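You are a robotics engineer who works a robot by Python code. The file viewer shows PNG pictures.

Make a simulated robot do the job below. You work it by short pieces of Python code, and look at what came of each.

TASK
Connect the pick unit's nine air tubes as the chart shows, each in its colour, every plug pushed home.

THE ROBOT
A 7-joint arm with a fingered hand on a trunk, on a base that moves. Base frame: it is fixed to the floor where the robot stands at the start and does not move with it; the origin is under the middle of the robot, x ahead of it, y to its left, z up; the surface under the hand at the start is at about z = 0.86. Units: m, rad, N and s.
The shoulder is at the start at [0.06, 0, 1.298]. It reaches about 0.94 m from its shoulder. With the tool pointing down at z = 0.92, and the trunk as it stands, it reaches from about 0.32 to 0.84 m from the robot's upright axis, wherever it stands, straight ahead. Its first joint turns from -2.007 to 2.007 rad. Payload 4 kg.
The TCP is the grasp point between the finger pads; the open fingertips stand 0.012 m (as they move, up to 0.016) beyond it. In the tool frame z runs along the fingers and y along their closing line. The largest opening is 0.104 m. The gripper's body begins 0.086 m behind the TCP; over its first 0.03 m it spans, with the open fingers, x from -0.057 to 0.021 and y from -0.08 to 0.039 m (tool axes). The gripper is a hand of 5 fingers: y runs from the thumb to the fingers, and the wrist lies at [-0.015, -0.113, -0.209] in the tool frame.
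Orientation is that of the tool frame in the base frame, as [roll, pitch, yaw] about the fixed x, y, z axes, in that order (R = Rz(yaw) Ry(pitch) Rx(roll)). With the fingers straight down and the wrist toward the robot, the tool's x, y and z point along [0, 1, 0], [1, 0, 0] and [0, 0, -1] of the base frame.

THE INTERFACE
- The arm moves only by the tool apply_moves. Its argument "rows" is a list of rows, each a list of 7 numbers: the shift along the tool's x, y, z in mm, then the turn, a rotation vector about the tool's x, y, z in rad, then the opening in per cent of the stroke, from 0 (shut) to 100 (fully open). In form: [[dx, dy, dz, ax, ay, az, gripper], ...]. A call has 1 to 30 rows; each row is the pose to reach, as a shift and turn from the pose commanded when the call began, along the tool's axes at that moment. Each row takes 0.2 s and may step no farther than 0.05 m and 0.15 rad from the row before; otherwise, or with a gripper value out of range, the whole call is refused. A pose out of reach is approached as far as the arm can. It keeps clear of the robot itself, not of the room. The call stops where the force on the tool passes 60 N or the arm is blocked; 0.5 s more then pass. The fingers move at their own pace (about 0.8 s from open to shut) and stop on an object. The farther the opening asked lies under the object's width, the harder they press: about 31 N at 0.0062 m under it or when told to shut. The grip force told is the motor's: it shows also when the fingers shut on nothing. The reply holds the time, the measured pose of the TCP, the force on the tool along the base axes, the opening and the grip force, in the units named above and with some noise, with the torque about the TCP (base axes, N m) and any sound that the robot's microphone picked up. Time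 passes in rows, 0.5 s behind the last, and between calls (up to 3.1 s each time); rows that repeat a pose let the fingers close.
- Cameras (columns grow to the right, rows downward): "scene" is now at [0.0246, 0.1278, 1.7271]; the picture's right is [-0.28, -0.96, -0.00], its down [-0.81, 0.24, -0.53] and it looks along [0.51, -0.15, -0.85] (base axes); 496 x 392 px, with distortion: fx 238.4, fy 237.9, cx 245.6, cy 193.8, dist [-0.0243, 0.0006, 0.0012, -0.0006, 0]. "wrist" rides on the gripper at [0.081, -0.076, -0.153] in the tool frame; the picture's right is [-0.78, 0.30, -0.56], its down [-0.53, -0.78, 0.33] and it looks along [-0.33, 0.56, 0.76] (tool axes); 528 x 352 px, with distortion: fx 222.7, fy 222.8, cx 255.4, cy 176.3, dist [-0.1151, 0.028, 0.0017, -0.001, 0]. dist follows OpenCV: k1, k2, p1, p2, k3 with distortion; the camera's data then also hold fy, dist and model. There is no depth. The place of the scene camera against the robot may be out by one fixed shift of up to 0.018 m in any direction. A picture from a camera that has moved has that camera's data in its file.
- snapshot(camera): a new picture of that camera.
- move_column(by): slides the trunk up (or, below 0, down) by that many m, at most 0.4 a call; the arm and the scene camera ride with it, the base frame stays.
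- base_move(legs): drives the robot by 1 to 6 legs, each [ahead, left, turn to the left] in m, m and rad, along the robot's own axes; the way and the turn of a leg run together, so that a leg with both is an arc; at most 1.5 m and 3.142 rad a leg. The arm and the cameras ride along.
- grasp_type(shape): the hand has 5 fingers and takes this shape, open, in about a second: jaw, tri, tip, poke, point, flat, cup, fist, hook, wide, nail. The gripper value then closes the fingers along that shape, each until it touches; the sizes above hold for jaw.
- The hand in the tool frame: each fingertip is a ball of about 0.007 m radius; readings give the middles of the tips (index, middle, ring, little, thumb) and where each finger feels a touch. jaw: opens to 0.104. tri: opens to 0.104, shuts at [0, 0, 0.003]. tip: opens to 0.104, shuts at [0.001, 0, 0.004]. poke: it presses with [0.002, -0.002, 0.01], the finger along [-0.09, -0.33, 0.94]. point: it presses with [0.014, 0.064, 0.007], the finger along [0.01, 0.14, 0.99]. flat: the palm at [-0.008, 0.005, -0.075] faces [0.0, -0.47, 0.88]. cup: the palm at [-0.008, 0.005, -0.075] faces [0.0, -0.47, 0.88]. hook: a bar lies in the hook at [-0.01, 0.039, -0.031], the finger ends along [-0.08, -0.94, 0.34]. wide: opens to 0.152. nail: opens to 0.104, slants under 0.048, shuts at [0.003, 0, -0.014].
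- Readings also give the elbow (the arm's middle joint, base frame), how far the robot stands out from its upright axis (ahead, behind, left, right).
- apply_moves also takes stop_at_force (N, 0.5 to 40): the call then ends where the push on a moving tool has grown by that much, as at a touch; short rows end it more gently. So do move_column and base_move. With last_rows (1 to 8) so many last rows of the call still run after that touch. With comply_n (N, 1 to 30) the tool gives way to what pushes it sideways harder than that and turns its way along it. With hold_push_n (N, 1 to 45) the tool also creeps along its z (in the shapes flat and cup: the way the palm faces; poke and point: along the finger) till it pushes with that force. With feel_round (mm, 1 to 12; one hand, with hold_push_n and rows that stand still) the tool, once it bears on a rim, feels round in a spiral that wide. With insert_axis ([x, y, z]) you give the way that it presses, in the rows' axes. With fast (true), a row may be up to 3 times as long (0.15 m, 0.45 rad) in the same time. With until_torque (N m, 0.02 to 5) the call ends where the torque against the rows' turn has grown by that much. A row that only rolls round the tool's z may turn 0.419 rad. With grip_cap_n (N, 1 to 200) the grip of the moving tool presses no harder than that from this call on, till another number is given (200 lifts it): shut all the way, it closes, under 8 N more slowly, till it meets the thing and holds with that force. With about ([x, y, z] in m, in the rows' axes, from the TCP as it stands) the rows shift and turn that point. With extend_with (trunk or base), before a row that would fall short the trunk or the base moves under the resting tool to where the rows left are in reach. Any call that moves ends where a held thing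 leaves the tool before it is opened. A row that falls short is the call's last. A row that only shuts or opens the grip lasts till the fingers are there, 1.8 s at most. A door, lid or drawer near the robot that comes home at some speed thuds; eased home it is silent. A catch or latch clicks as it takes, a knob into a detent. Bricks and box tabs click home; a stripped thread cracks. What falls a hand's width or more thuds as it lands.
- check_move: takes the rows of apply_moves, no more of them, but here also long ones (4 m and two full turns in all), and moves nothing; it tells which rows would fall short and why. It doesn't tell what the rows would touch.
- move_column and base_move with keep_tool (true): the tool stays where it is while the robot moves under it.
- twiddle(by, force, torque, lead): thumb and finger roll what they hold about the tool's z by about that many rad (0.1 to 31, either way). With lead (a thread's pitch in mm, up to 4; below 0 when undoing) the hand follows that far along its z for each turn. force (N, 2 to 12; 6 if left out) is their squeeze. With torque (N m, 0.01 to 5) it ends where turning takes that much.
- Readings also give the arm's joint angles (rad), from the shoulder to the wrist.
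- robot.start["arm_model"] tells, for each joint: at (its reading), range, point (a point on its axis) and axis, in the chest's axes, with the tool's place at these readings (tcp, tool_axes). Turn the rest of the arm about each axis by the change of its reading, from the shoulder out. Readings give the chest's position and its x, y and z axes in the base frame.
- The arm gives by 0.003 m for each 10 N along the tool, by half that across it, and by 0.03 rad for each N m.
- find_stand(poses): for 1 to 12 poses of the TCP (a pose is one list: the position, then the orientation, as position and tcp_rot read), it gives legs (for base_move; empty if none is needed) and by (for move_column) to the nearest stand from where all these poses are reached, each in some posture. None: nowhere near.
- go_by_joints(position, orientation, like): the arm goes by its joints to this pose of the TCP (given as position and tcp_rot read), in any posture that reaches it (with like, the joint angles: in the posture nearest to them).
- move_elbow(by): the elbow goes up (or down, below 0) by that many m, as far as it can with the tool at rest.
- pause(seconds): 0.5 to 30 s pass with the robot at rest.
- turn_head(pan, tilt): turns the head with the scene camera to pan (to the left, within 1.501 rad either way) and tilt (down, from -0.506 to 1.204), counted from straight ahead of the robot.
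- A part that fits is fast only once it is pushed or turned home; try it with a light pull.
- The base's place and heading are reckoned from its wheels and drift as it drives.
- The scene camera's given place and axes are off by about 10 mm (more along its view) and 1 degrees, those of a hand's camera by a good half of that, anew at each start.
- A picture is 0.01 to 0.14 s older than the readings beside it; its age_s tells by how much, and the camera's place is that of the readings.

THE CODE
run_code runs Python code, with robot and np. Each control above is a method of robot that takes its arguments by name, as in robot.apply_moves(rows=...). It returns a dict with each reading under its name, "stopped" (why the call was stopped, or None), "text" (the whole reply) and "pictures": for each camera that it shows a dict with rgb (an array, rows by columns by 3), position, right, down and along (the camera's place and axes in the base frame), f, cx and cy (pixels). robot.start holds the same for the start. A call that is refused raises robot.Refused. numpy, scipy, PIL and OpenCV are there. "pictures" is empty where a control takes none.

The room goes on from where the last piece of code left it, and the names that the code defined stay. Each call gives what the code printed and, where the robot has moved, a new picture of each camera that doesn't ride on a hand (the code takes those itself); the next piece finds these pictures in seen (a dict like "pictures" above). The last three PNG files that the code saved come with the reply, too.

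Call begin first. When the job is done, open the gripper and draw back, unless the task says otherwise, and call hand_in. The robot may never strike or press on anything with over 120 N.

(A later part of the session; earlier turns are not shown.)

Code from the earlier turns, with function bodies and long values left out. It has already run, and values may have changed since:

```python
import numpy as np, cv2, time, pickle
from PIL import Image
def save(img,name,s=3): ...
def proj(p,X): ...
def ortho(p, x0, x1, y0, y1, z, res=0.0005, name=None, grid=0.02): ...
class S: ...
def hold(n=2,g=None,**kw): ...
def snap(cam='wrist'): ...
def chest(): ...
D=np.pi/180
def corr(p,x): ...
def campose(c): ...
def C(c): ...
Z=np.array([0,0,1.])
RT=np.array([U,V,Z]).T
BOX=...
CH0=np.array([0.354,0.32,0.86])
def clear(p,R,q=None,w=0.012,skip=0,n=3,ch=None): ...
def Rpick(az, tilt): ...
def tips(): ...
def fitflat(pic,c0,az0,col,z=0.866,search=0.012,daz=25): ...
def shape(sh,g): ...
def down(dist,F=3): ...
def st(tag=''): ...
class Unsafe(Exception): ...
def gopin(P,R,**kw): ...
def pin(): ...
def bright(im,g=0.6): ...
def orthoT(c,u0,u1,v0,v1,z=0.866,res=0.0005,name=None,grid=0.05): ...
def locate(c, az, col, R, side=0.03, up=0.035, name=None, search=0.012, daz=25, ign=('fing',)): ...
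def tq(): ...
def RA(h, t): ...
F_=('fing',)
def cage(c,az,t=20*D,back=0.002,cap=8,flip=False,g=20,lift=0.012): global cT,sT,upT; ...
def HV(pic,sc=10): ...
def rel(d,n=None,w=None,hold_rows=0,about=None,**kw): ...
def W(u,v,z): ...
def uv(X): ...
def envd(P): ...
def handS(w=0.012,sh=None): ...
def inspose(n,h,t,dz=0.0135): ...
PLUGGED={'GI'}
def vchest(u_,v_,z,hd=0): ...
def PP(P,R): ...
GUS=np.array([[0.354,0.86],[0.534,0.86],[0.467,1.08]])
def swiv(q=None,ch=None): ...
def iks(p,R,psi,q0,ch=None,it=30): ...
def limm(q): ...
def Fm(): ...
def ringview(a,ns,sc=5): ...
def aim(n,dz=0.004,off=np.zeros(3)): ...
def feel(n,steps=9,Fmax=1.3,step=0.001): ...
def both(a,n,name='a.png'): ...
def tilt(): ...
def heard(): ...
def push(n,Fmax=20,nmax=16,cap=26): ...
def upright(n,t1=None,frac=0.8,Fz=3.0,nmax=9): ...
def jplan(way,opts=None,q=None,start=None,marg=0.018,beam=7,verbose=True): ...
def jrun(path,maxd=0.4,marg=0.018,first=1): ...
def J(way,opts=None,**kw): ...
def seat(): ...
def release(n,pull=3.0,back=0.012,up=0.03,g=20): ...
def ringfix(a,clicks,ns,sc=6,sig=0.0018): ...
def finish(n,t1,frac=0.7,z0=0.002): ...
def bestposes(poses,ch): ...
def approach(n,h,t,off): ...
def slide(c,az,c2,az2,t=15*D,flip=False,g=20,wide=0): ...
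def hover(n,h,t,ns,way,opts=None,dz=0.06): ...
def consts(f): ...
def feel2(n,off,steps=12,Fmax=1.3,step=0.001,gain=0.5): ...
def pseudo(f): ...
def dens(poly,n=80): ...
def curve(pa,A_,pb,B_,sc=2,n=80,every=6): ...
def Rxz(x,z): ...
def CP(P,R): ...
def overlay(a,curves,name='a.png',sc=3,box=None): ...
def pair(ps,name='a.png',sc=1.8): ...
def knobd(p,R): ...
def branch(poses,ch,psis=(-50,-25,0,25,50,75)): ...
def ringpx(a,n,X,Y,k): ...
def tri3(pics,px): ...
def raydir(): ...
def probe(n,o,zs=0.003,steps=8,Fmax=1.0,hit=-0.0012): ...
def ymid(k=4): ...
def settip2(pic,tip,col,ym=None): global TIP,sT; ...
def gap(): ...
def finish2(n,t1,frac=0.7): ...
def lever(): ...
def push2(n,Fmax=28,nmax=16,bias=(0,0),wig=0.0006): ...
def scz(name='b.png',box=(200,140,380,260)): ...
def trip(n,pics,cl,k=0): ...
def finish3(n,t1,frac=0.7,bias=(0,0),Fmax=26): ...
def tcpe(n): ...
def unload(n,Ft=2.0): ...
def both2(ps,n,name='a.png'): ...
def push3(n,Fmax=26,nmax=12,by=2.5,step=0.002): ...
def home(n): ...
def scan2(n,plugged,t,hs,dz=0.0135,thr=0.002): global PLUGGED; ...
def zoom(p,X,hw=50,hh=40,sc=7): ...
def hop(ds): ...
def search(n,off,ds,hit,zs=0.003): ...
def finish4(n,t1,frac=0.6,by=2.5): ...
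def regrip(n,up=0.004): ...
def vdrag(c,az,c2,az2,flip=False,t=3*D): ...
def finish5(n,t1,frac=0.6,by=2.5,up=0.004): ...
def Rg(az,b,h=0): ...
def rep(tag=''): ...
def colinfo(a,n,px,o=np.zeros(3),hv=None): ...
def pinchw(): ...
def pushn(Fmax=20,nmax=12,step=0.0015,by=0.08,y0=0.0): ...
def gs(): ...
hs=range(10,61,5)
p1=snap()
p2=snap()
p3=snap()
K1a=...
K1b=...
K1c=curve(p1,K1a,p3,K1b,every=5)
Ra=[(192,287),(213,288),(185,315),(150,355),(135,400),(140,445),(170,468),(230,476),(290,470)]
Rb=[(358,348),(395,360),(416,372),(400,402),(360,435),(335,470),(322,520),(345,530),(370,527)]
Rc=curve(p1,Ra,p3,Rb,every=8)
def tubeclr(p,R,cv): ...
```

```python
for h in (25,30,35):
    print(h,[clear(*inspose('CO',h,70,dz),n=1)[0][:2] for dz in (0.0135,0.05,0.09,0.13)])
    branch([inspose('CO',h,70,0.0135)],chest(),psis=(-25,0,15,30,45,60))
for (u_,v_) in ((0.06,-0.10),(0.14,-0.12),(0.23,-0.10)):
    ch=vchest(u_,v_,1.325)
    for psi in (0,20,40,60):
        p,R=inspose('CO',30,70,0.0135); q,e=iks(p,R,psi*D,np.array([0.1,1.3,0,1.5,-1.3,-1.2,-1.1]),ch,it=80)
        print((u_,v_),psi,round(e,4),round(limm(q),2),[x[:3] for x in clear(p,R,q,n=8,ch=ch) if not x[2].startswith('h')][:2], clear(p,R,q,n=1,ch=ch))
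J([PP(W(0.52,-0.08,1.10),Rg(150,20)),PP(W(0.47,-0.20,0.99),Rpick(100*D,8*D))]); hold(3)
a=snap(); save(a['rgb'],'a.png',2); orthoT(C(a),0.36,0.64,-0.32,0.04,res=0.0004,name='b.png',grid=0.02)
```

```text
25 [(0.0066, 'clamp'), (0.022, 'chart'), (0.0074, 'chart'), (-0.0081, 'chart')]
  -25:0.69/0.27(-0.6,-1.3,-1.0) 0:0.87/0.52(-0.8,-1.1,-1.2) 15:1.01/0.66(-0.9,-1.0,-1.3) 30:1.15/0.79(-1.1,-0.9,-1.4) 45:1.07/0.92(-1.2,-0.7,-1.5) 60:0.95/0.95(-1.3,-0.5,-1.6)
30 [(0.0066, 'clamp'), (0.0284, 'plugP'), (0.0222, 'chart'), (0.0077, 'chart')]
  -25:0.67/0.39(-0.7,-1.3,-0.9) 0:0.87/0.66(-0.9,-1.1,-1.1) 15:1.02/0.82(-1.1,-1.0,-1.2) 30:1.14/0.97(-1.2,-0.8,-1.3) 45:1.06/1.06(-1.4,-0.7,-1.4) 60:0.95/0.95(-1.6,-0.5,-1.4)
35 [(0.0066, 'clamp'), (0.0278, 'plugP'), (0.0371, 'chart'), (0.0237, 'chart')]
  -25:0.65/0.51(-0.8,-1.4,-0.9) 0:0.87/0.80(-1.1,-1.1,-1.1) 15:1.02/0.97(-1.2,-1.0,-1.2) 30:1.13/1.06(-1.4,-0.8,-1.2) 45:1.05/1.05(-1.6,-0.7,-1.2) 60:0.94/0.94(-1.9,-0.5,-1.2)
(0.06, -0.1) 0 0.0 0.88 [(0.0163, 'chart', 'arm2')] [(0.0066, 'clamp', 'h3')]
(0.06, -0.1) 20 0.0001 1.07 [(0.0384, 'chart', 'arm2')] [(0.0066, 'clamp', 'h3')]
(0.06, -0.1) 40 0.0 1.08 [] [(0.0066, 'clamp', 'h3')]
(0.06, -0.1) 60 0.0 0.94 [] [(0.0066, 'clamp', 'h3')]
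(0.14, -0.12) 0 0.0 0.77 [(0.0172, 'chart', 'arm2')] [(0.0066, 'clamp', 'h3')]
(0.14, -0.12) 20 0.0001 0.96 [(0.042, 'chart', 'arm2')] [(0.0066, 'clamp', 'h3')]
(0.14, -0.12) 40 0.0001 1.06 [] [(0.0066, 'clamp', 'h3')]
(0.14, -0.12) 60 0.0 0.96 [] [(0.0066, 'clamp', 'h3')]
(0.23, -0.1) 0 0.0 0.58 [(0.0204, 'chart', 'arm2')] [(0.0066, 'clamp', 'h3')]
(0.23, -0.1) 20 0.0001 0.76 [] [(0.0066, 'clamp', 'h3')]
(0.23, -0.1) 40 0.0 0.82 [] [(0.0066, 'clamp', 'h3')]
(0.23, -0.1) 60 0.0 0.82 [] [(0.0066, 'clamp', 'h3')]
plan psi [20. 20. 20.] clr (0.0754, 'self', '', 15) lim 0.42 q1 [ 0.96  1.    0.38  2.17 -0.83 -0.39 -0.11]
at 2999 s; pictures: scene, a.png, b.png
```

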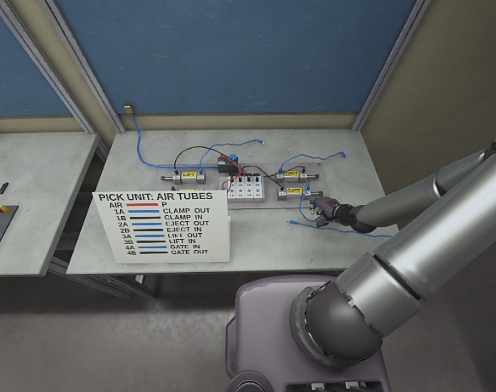

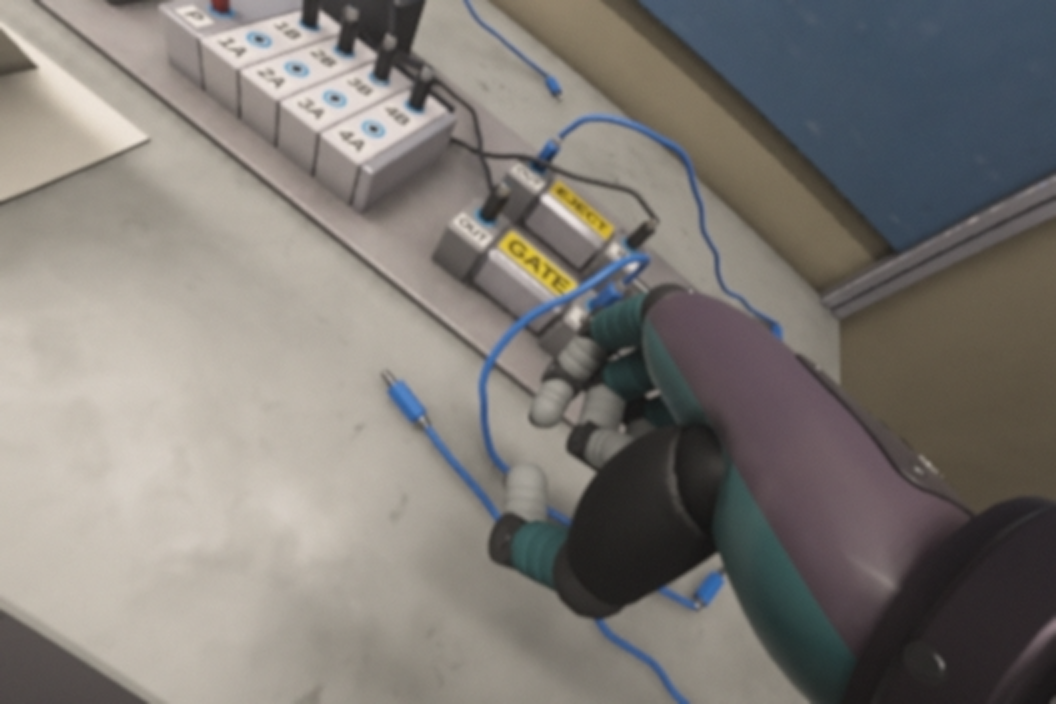

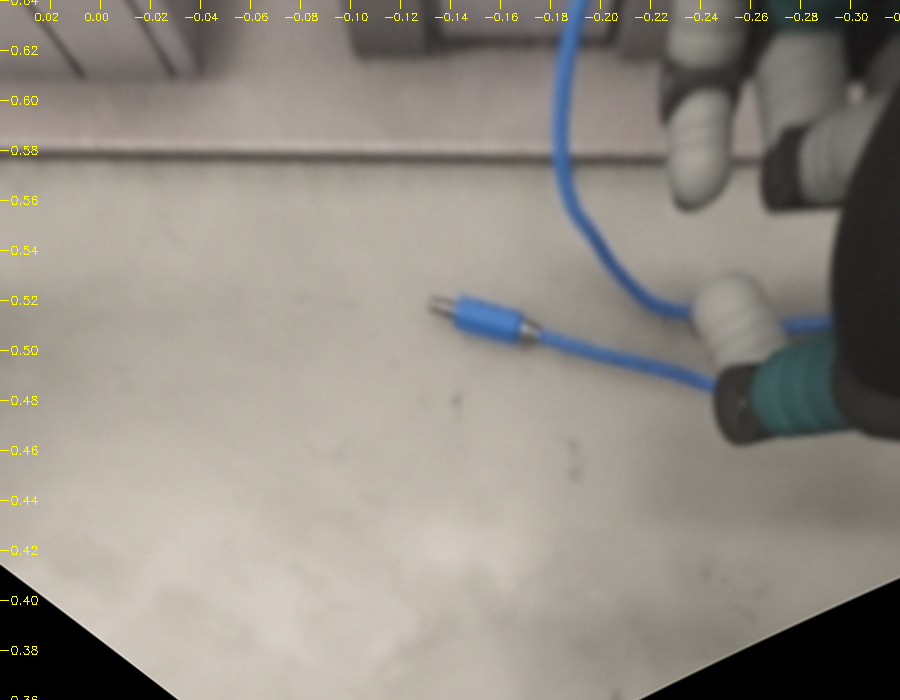

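```python
slide(W(0.5125,-0.1535,0.866),78*D,W(0.465,-0.045,0.866),115*D,t=8*D,flip=False,g=16)
shape('nail',20)
c=W(0.465,-0.047,0.866); R=Rpick(115*D,14*D)
c1,az1=locate(c,115*D,'blue',R,side=0.025,up=0.035,name='b.png'); print(S.q, swiv()/D)
a=snap(); orthoT(C(a),0.41,0.52,-0.11,0.01,res=0.00015,name='c.png',grid=0.01)
```

```text
down: z 0.88 stopped None
slide uv [ 0.5139 -0.1536  0.8816] F [-0.25, 0.0, 0.64] w 0.0 gf 4.5 touch None stop None
slid uv [ 0.4662 -0.0462  0.8806] F [-0.2, 0.3, 0.1] w 0.0 gf 4.4 touch None stop None
plug uv [ 0.4509 -0.0564  0.866 ] az 90.0 q -0.0
[ 0.623  1.311  0.323  2.021 -0.805 -0.503 -0.171] 23.52348283147985
at 3022 s; pictures: scene, b.png, c.png
```

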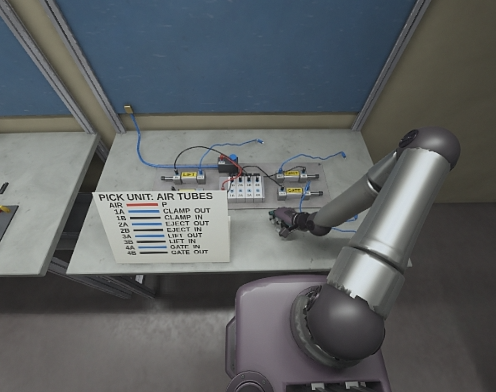

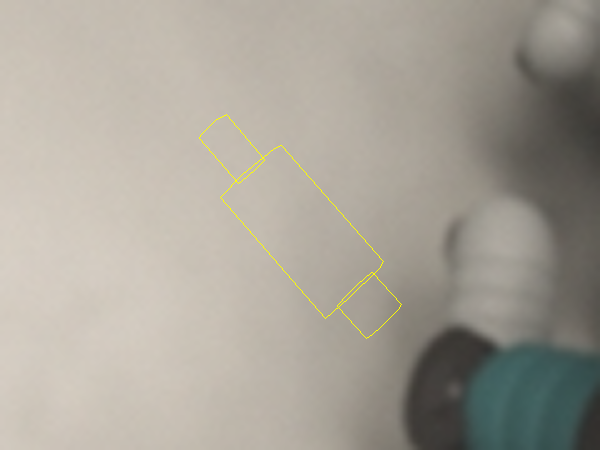

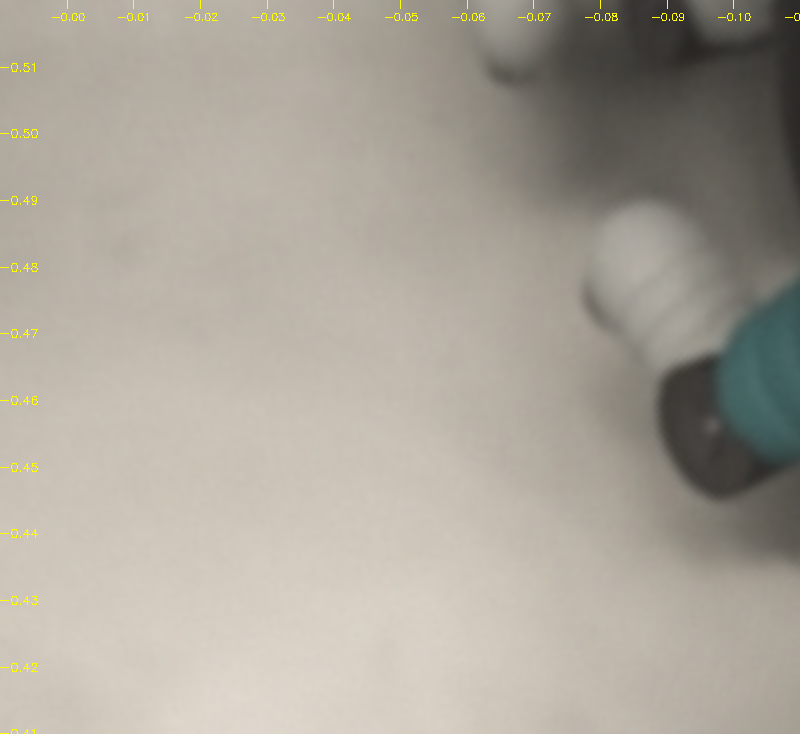

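```python
gopin(W(0.47,-0.12,0.97),Rpick(100*D,8*D),ign=F_); gopin(W(0.47,-0.20,0.98),Rpick(100*D,8*D),ign=F_); hold(3)
a=snap(); save(a['rgb'],'a.png',2); orthoT(C(a),0.36,0.64,-0.32,0.04,res=0.0004,name='b.png',grid=0.02)
```

```text
at 3026 s; pictures: scene, a.png, b.png
```

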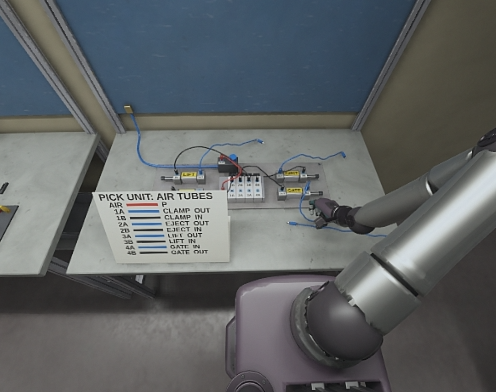

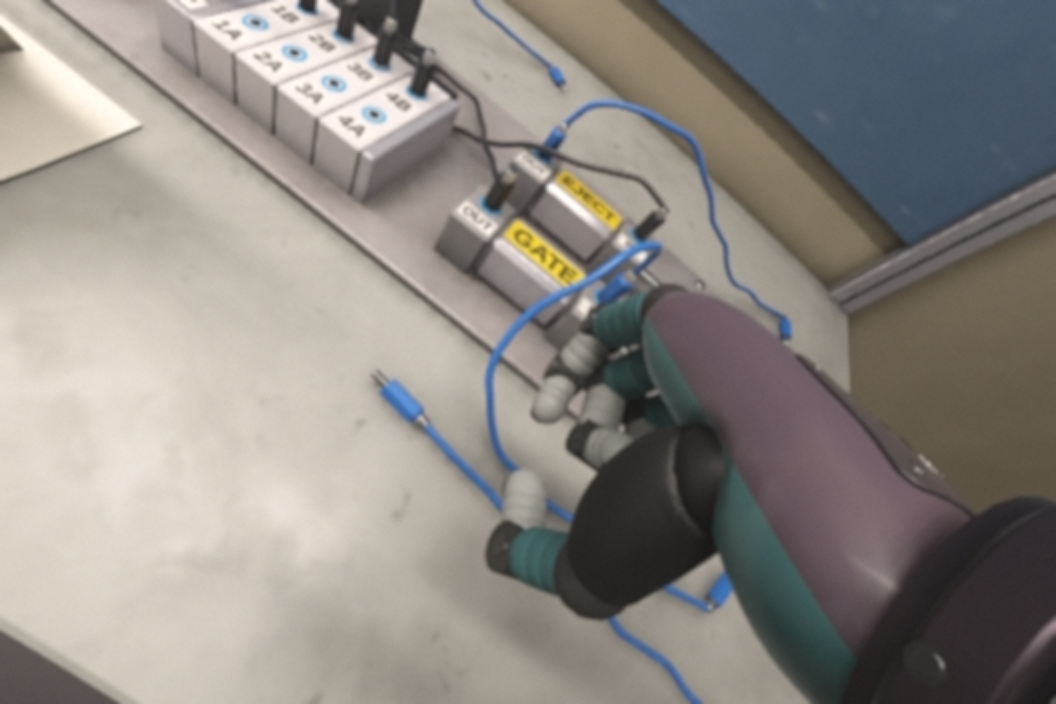

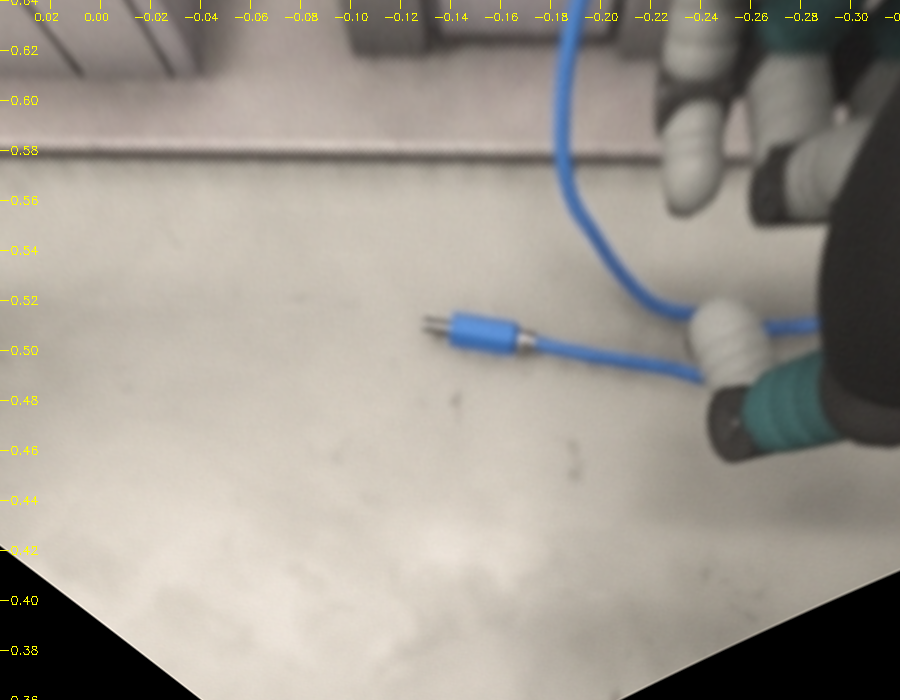

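```python
def slide2(c,az,c2,az2,t=8*D,flip=False,g=16,F=2.5):
    shape('tip',g); f=np.pi if flip else 0
    R=Rpick(az+f,t); gopin(c+Z*0.035,R,ign=F_); gopin(c+Z*0.017,R,ign=F_); down(0.018,F)
    for k in range(3):
        if S.p[2]<0.875: break
        print(' high',Fm()); 
        if Fm()[2]>6: raise Unsafe('blocked')
        down(S.p[2]-0.870,F)
    hold(6,0,grip_cap_n=4); st('slide')
    if S.r['gripper_width']<0.002: hold(4,g); rel(Z*0.04); raise Unsafe('empty')
    z=pin()[2]+0.0003; R2=Rpick(az2+f,t); P=np.array([c2[0],c2[1],z])
    try: gopin(P,R2,ign=F_,ds=0.007,da=0.05,chunk=30)
    except Unsafe as e: print(e)
    st('slid'); hold(4,g); rel(Z*0.02,n=3); rel(Z*0.025,n=3)
slide2(W(0.5075,-0.147,0.866),80*D,W(0.463,-0.04,0.866),115*D)
shape('nail',20)
c=W(0.465,-0.047,0.866); R=Rpick(115*D,14*D)
c1,az1=locate(c,115*D,'blue',R,side=0.025,up=0.035,name='b.png'); print(S.q, swiv()/D)
a=snap(); orthoT(C(a),0.41,0.52,-0.11,0.01,res=0.00015,name='c.png',grid=0.01)
```

```text
down: z 0.8725 stopped None
slide uv [ 0.5086 -0.1472  0.8727] F [0.34, 0.07, 0.88] w 0.0077 gf 4.0 touch [[0.0019, 0.0066, 0.0065], None, None, None, [-0.0009, -0.0075, 0.0061]] stop None
slid uv [ 0.4633 -0.0389  0.8729] F [0.7, -0.3, 2.7] w 0.008 gf 3.4 touch [[0.001, 0.0066, 0.0059], None, None, None, [-0.0017, -0.0078, 0.0058]] stop None
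plug uv [ 0.4653 -0.0467  0.866 ] az 104.6 q 0.74
[ 0.592  1.297  0.304  2.023 -0.803 -0.51  -0.131] 21.89849854082363
at 3049 s; pictures: scene, b.png, c.png
```

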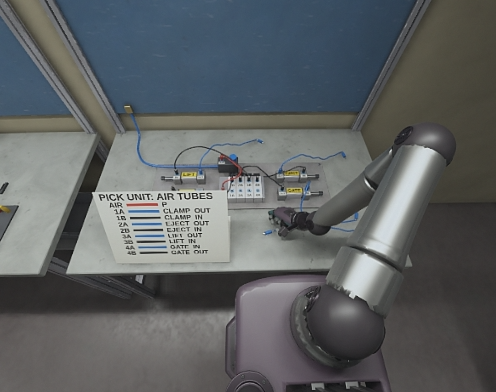

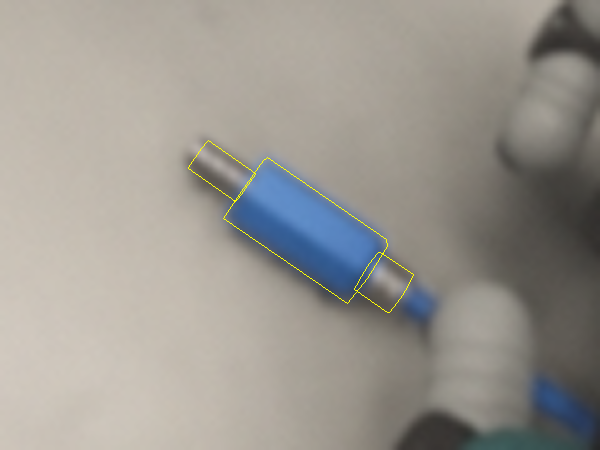

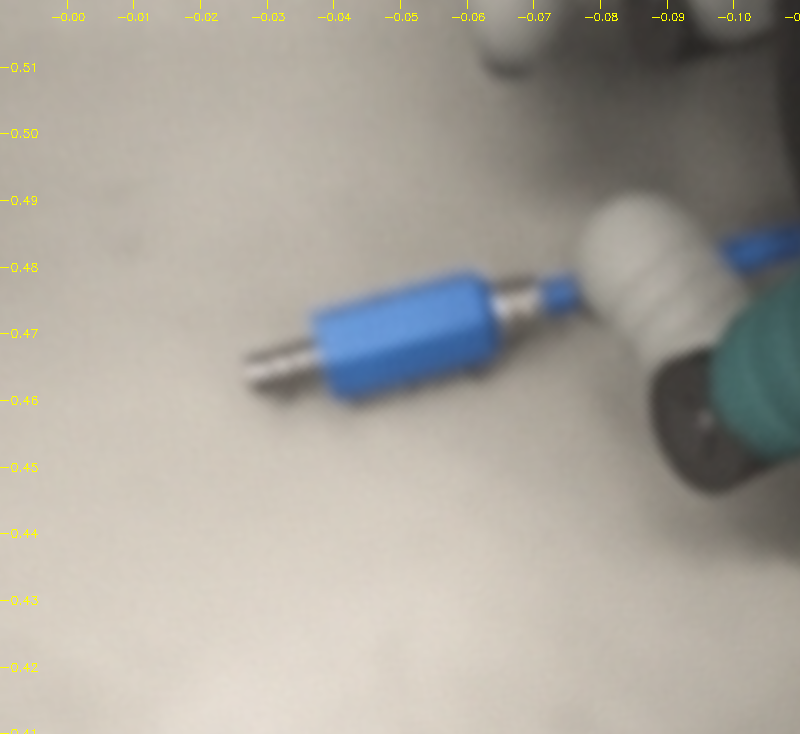

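```python
for k in range(2):
    hold(3); a=snap(); c1,az1,q=fitflat(a,W(0.469,-0.05,0.866),105*D,'blue'); print(uv(c1),az1/D,q,uv(S.p))
orthoT(C(a),0.41,0.52,-0.11,0.01,res=0.00015,name='c.png',grid=0.01)
```

```text
[ 0.4653 -0.0467  0.866 ] 104.6694107288437 0.7416216301099429 [ 0.475  -0.0684  0.8882]
[ 0.4653 -0.0467  0.866 ] 104.64577865689536 0.7414551236433898 [ 0.475  -0.0684  0.8882]
at 3051 s; pictures: scene, c.png
```

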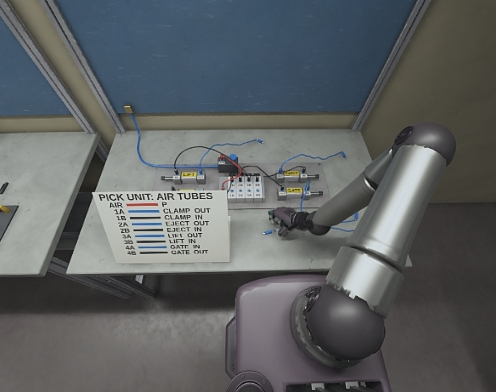

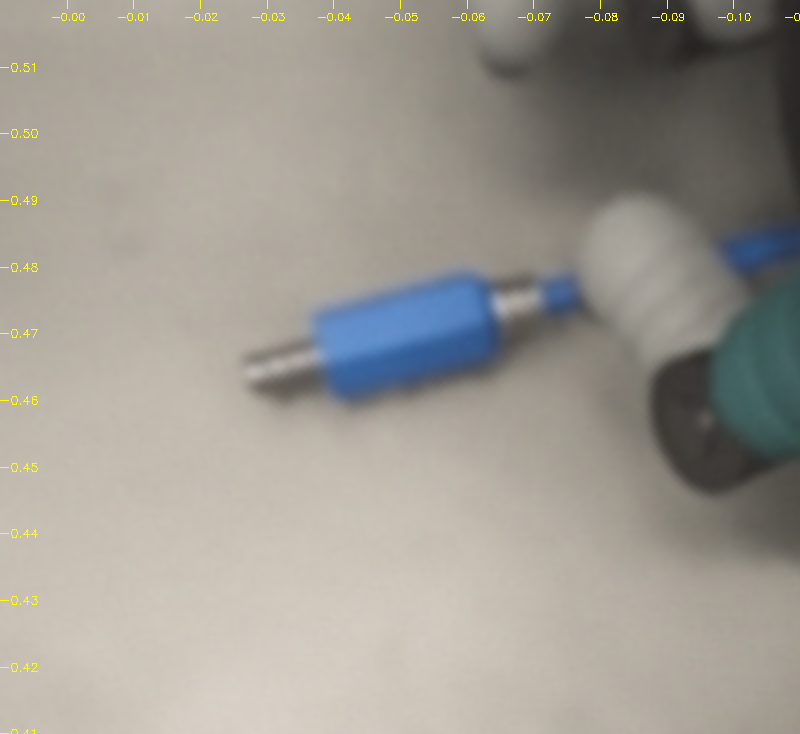

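```python
pseudo(orthoT); pseudo(C); pseudo(fitflat); pseudo(campose); pseudo(corr)
print(proj(C(a),c1), proj(C(a),W(0.4695,-0.051,0.866)), uv(W(0.4695,-0.051,0.866)))
```

```text
orthoT (c, u0, u1, v0, v1, z=0.866, res=0.0005, name=None, grid=0.05) 
 L2: 
 L3: dict c call1 =>q, c 'position' [] RT @ q 'position' => 
 L4: ('right', 'down', 'along') get_iter for_iter =>k, c k [] RT @ q, k => jump_backwar end_for 
 L5: ortho q, u0 u1, v0 v1, z res, name grid call9 return_value
C (c) 
 L7: corr campose c call1 CX call2 return_value
fitflat (pic, c0, az0, col, z=0.866, search=0.012, daz=25) 
 L18: 
 L19: C pic call1 =>cam score pic 'rgb' [] col call2 =>sc_ proj cam c0 call2 =>u0 int search 0.022 + np .linalg .norm|self c0 cam 'position' [] - call1 / cam 'f' [] * 1.2 * call1 =>hw 
 L20: int max 0 u0 0 [] hw - call2 call1 =>x0 int max 0 u0 1 [] hw - call2 call1 =>y0 sc_ y0 int u0 1 [] hw + call1 build_slice2 x0 int u0 0 [] hw + call1 build_slice2 build_tuple2 [] =>I I .shape unpack_seque =>h =>w 
 L21: I az0 c0 cam col h w x0 y0 z build_tuple10 <code> make_functio set_function =>cost 
 L27: 0 ('minimize',) import_name import_from =>minimize 
 L28: np .arange|self search unary_negati 1000 * search 1000 * 1 + 3 call3 =>g 
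 L29: min cost daz g build_tuple3 <code> make_functio set_function g get_iter call0 call1 =>best 
 L30: minimize cost best 1 [] 'Nelder-Mead' dict 0.05 0.0001 np .array|self best 1 [] call1 np .vstack|self np .zeros|self 3 call1 np .diag|self build_list0 (1.5, 1.5, 5) list_extend call1 build_list2 call1 + ('xatol', 'fatol', 'initial_simplex') call3 ('method', 'options') call4 =>r 
 L31: r .x =>x np .array|self c0 0 [] x 0 [] 1000 / + c0 1 [] x 1 [] 1000 / + z build_list3 call1 az0 x 2 [] D * + r .fun unary_negati build_tuple3 return_value
campose (c) 
 L2: 
 L3: fromtool c call1 =>a dict c call1 =>q 
 L4: a 'position' [] c 'position' [] + 2 / q 'position' => 
 L5: Rot .from_matrix|self Rcam a call1 Rcam c call1 build_list2 call1 .mean|self call0 .as_matrix|self call0 .T unpack_seque q 'right' => q 'down' => q 'along' => 
 L6: q return_value
corr (p, x) 
 L27: 
 L28: dict p call1 =>q Rcam p call1 =>Rc, Rc rv x 3 6 binary_slice call1 @ =>R2, p 'position' [] Rc, x None 3 binary_slice @ + q 'position' => R2 .T unpack_seque q 'right' => q 'down' => q 'along' => q return_value
[226.9052 222.3145] [233.496  223.0044] [ 0.4695 -0.051   0.866 ]
at 3051 s; pictures: none, as the robot has not moved
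```

```python
print(W(0,0,0)@RT)
def orthoT(c,u0,u1,v0,v1,z=0.866,res=0.0005,name=None,grid=0.05):
    q=dict(c); q['position']=uv(np.array(c['position']))
    for k in ('right','down','along'): q[k]=c[k]@RT
    return ortho(q,u0,u1,v0,v1,z,res,name,grid)
cage(c1,az1,t=14*D,back=0.003); seat(); tips()
hold(1,0,grip_cap_n=22); gopin(pin()+Z*0.04,S.R,ign=F_,ds=0.012); hold(8); st(); gs(); print(S.q,swiv()/D)
a=snap(); save(a['rgb'],'a.png',2); Image.fromarray(bright(HV(a).im)).save('b.png')
```

```text
[ 0.0042 -0.0042  0.    ]
down: z 0.8538 stopped None
  pin z 0.8679945695654008 [None, None, None, None, [-0.0024, -0.021, -0.008]]
shut uv [ 0.4652 -0.0484  0.8522] F [-0.34, -0.28, 3.3] w 0.0102 gf 4.7 touch [[0.0011, 0.0087, -0.0104], None, None, None, [0.0021, -0.0092, -0.0126]] stop None
up uv [ 0.465  -0.0475  0.8629] F [0.05, -0.01, -0.44] w 0.0083 gf 4.1 touch [[0.0032, 0.0059, -0.0122], None, None, None, [0.0018, -0.0085, -0.0122]] stop None
seated uv [ 0.465  -0.0475  0.8629] F [0.07, 0.12, -0.21] w 0.0077 gf 6.4 touch [[0.0028, 0.0041, -0.0103], None, None, None, [0.0028, -0.0081, -0.0114]] stop None
  tips [0.0046, 0.0094, -0.014] [0.0037, -0.0131, -0.015]
 uv [ 0.465  -0.0474  0.903 ] F [0.04, 0.01, -0.03] w 0.0071 gf 9.8 touch [[0.002, 0.0051, -0.0096], None, None, None, [0.0026, -0.0079, -0.0111]] stop None
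  grip ([0.002, 0.0051, -0.0096], [0.0026, -0.0079, -0.0111]) 0.0232 9.8
[ 0.483  1.269  0.276  2.143 -0.496 -0.705 -0.183] 20.36264268865433
at 3069 s; pictures: scene, a.png, b.png
```

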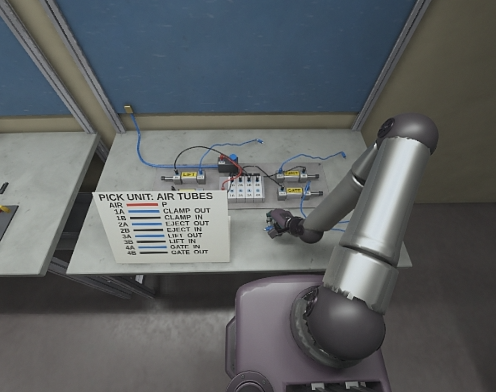

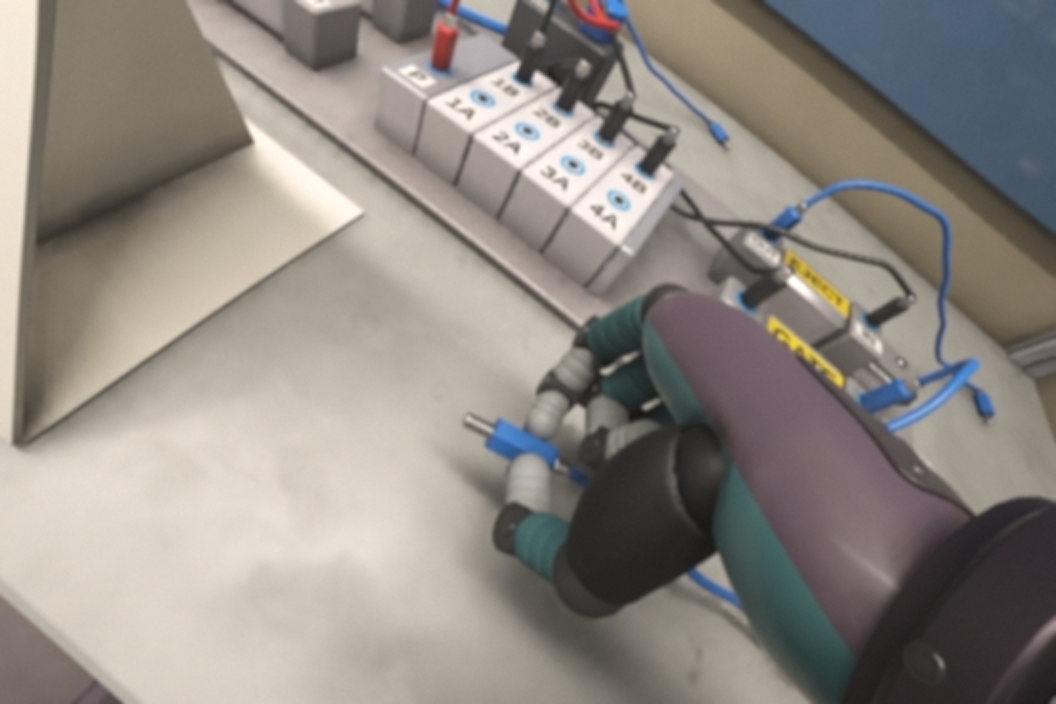

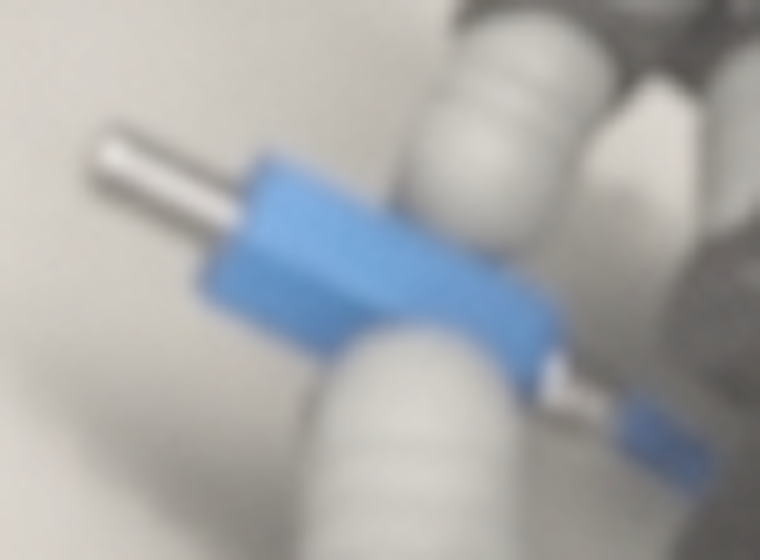

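```python
settip2(a,(88,152),(622,415)); n='CO'
way=[PP(W(0.48,-0.03,1.02),Rg(140,10)),PP(W(0.56,0.03,1.12),Rg(190,28,20)),PP(W(0.66,0.12,1.14),RA(32*D,45*D))]
path=jplan(way+[PP(W(0.66,0.20,1.08),RA(34*D,55*D)),inspose(n,34,71,0.07)],[(10,20,30),(20,30,40),(30,40),(30,40),(30,40)])
J(way,[(10,20,30),(20,30,40),(30,40)]); hold(3); gs(); v0=snap()
save(v0['rgb'],'a.png',2); scz(box=(200,120,420,270))
```

```text
ym -0.0015 TIP [ 0.0306 -0.0012 -0.0042] theta 77.8 len 0.0466 axis z -0.0102
plan psi [20. 10. 20. 30. 30. 30.] clr (0.0438, 'chart', 'h56', 22) lim 0.37 q1 [ 0.02  1.43  0.45  1.48 -1.35 -0.81 -1.25]
plan psi [20. 10. 20. 30.] clr (0.046, 'chart', 'h6', 11) lim 0.37 q1 [ 0.32  0.97  0.65  1.57 -2.36 -0.62  0.11]
  grip ([0.0015, 0.0038, -0.0103], [0.0011, -0.0073, -0.01]) 0.0222 9.8
at 3082 s; pictures: scene, a.png, b.png
```

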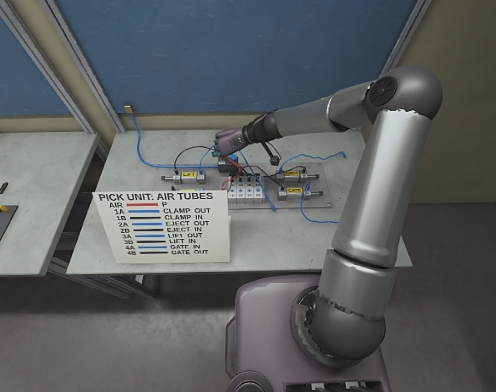

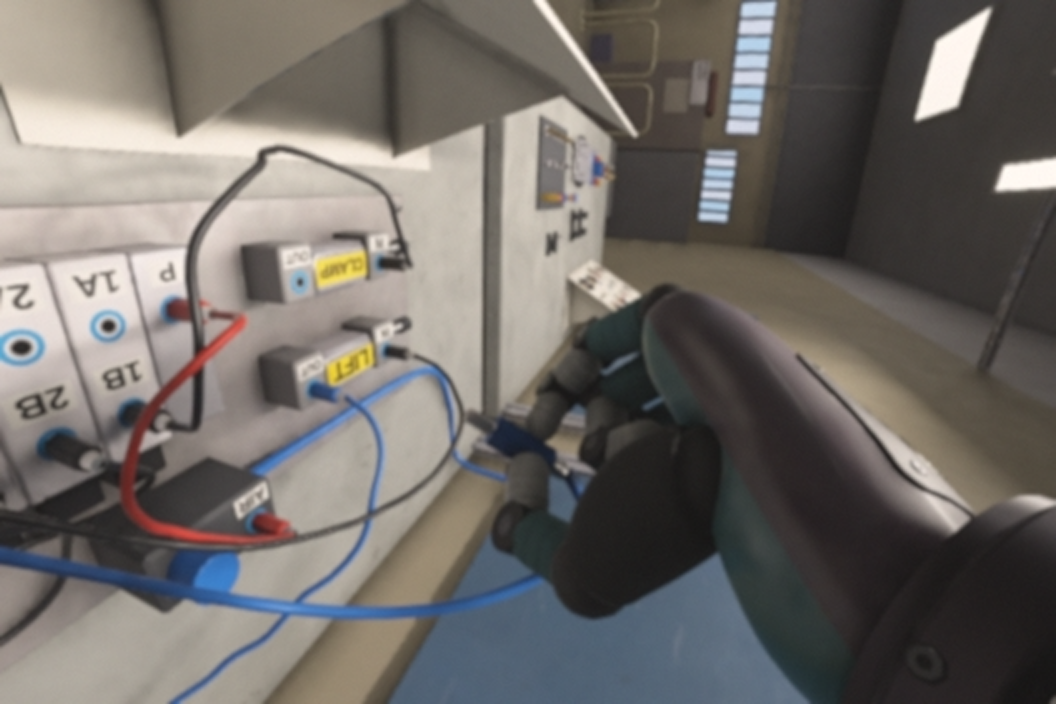

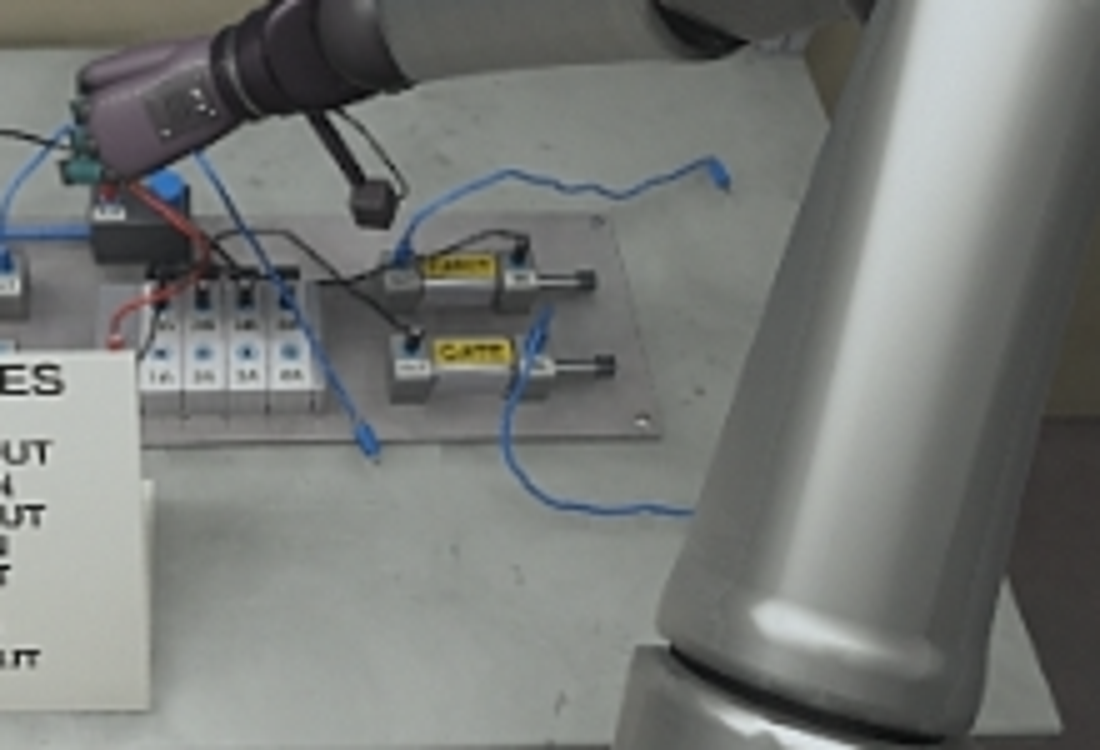

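```python
J([PP(W(0.645,0.185,1.07),RA(34*D,55*D))],[(30,40)]); hold(4); v1=snap(); gs()
a=hover(n,34,72,[n],[],[(30,40)],dz=0.06)
Image.fromarray(np.hstack([ringview(p,[n],6) for p in (v0,v1,a)])).save('c.png'); both2([v1,a],n,'b.png'); pair([v1,a])
```

```text
plan psi [27. 40.] clr (0.0671, 'chart', 'h54', 2) lim 0.65 q1 [ 0.28  1.22  0.72  1.59 -2.01 -0.45 -0.49]
  grip ([0.0026, 0.0041, -0.0108], [0.0021, -0.0075, -0.0114]) 0.0209 9.9
plan psi [41. 30.] clr (0.0463, 'chart', 'h56', 1) lim 1.07 q1 [ 0.02  1.47  0.44  1.46 -1.36 -0.84 -1.27]
 uv [0.6457 0.2423 0.9729] F [-0.18, -0.16, -0.19] w 0.0059 gf 10.7 touch [[0.0039, 0.0054, -0.0091], None, None, None, [0.0039, -0.0069, -0.0111]] stop None
[(0.0337, 'plugP', 'h18'), (0.0433, 'manif', 'h58'), (0.0483, 'chart', 'arm1')] 31
at 3090 s; pictures: scene, c.png, b.png, a.png
```

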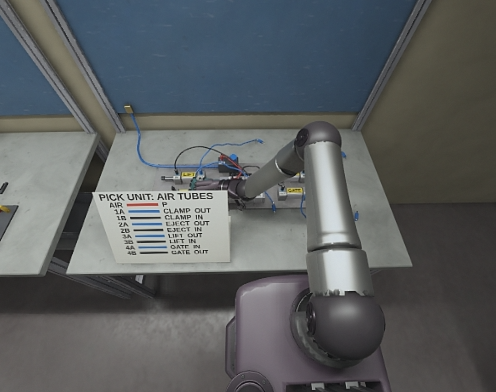

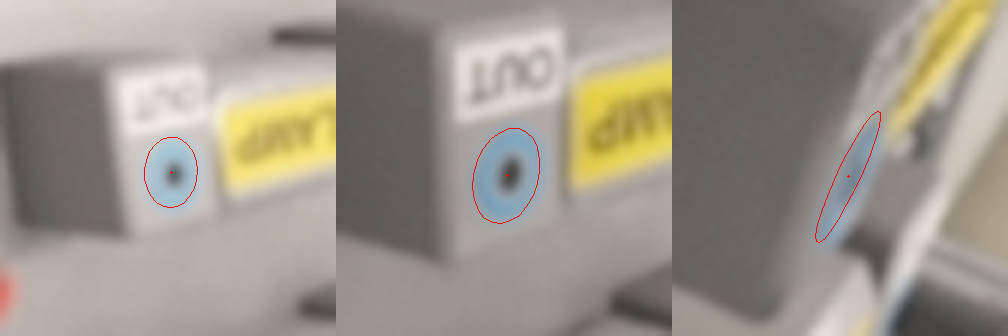

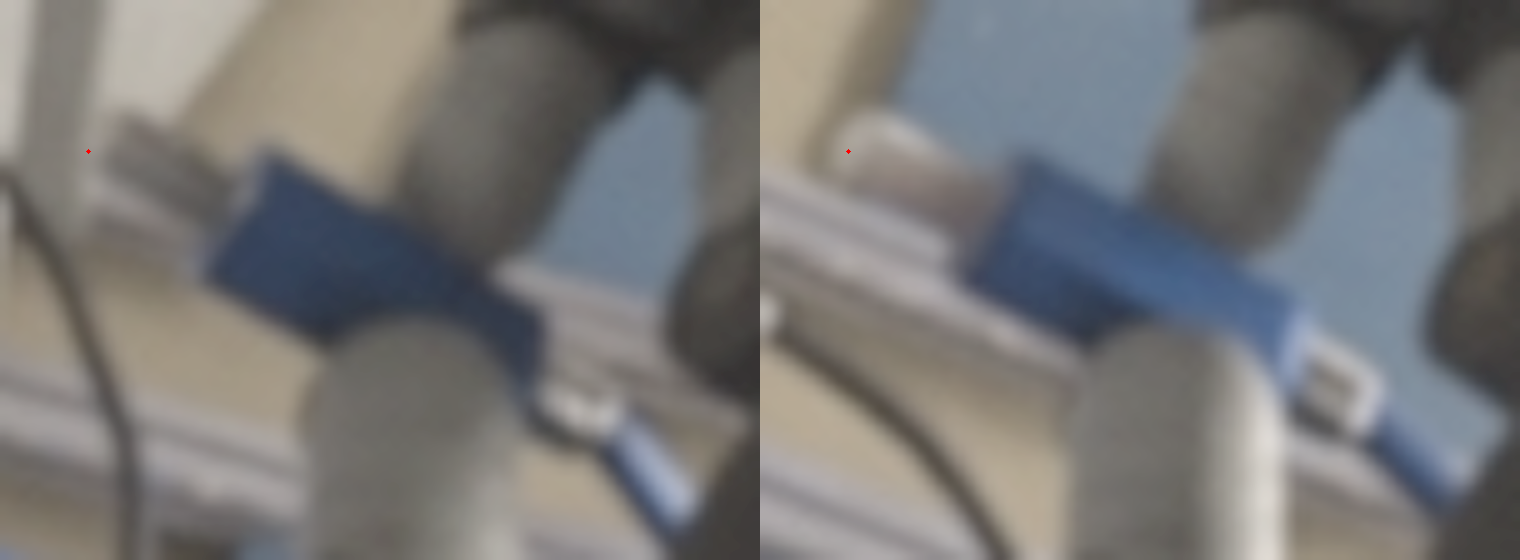

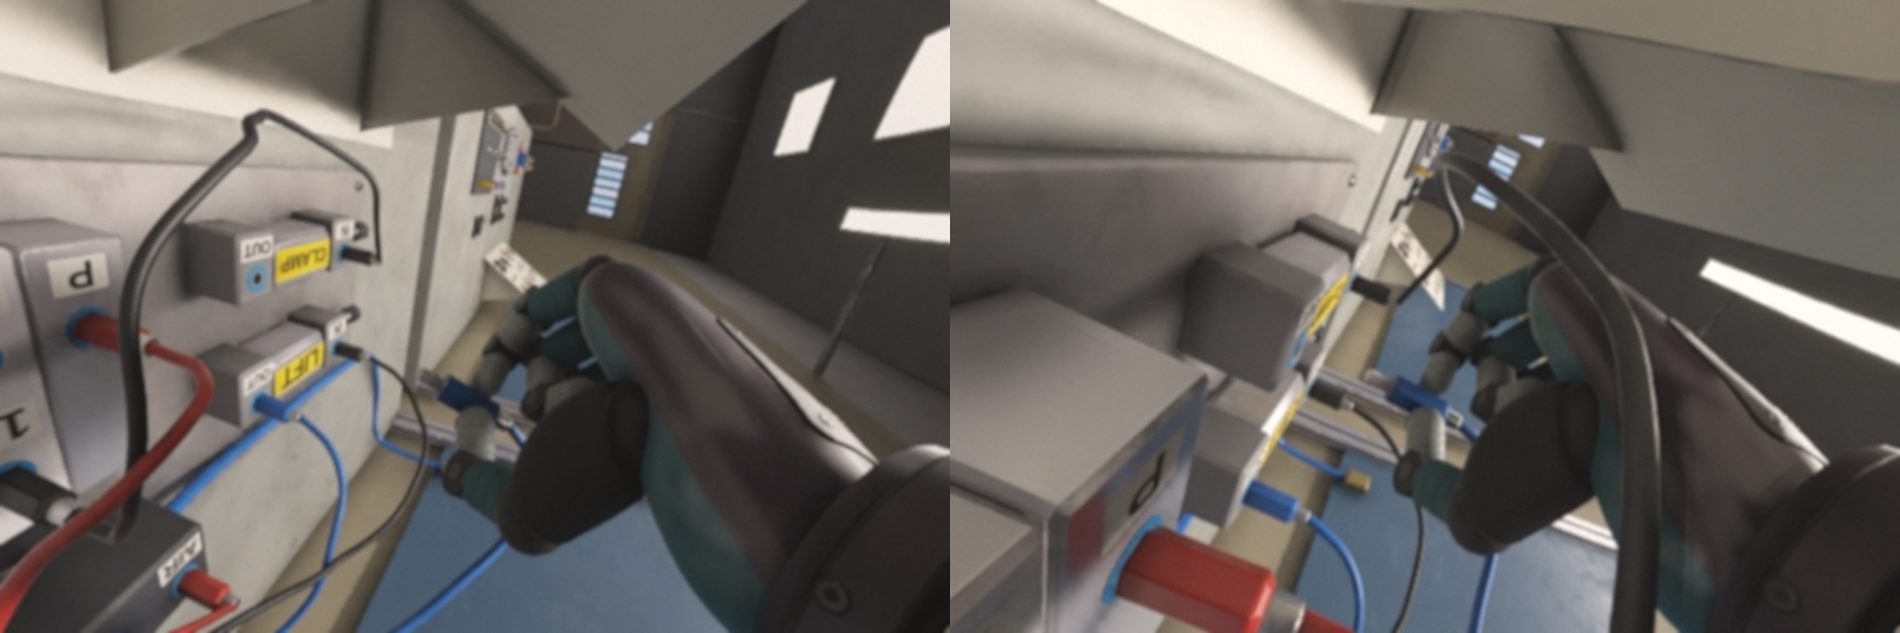

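```python
o3=trip(n,[v0,v1,a],[(174,174),(174,174),(178,178)])
settip2(a,(82,145),(622,408))
off=o3*[1,1,0]+raydir()*(-0.002); hit=o3[2]-0.0015
a=approach(n,33,72,off); print(Fm(),swiv()/D); save(a['rgb'],'c.png',2)
```

```text
CO off [0.2 0.6 0.1] [array([-0.1, -0.2]), array([0. , 0.4]), array([ 0.1, -0.3])]
ym -0.0016 TIP [ 0.0315 -0.0013 -0.0049] theta 77.2 len 0.0466 axis z -0.0114
[(0.0202, 'plugP', 'h18'), (0.0285, 'clamp', 'h3'), (0.0332, 'plate', 'h58')]
[-0.38  0.15 -0.29] 31.484606338353895
at 3093 s; pictures: scene, b.png, c.png
```

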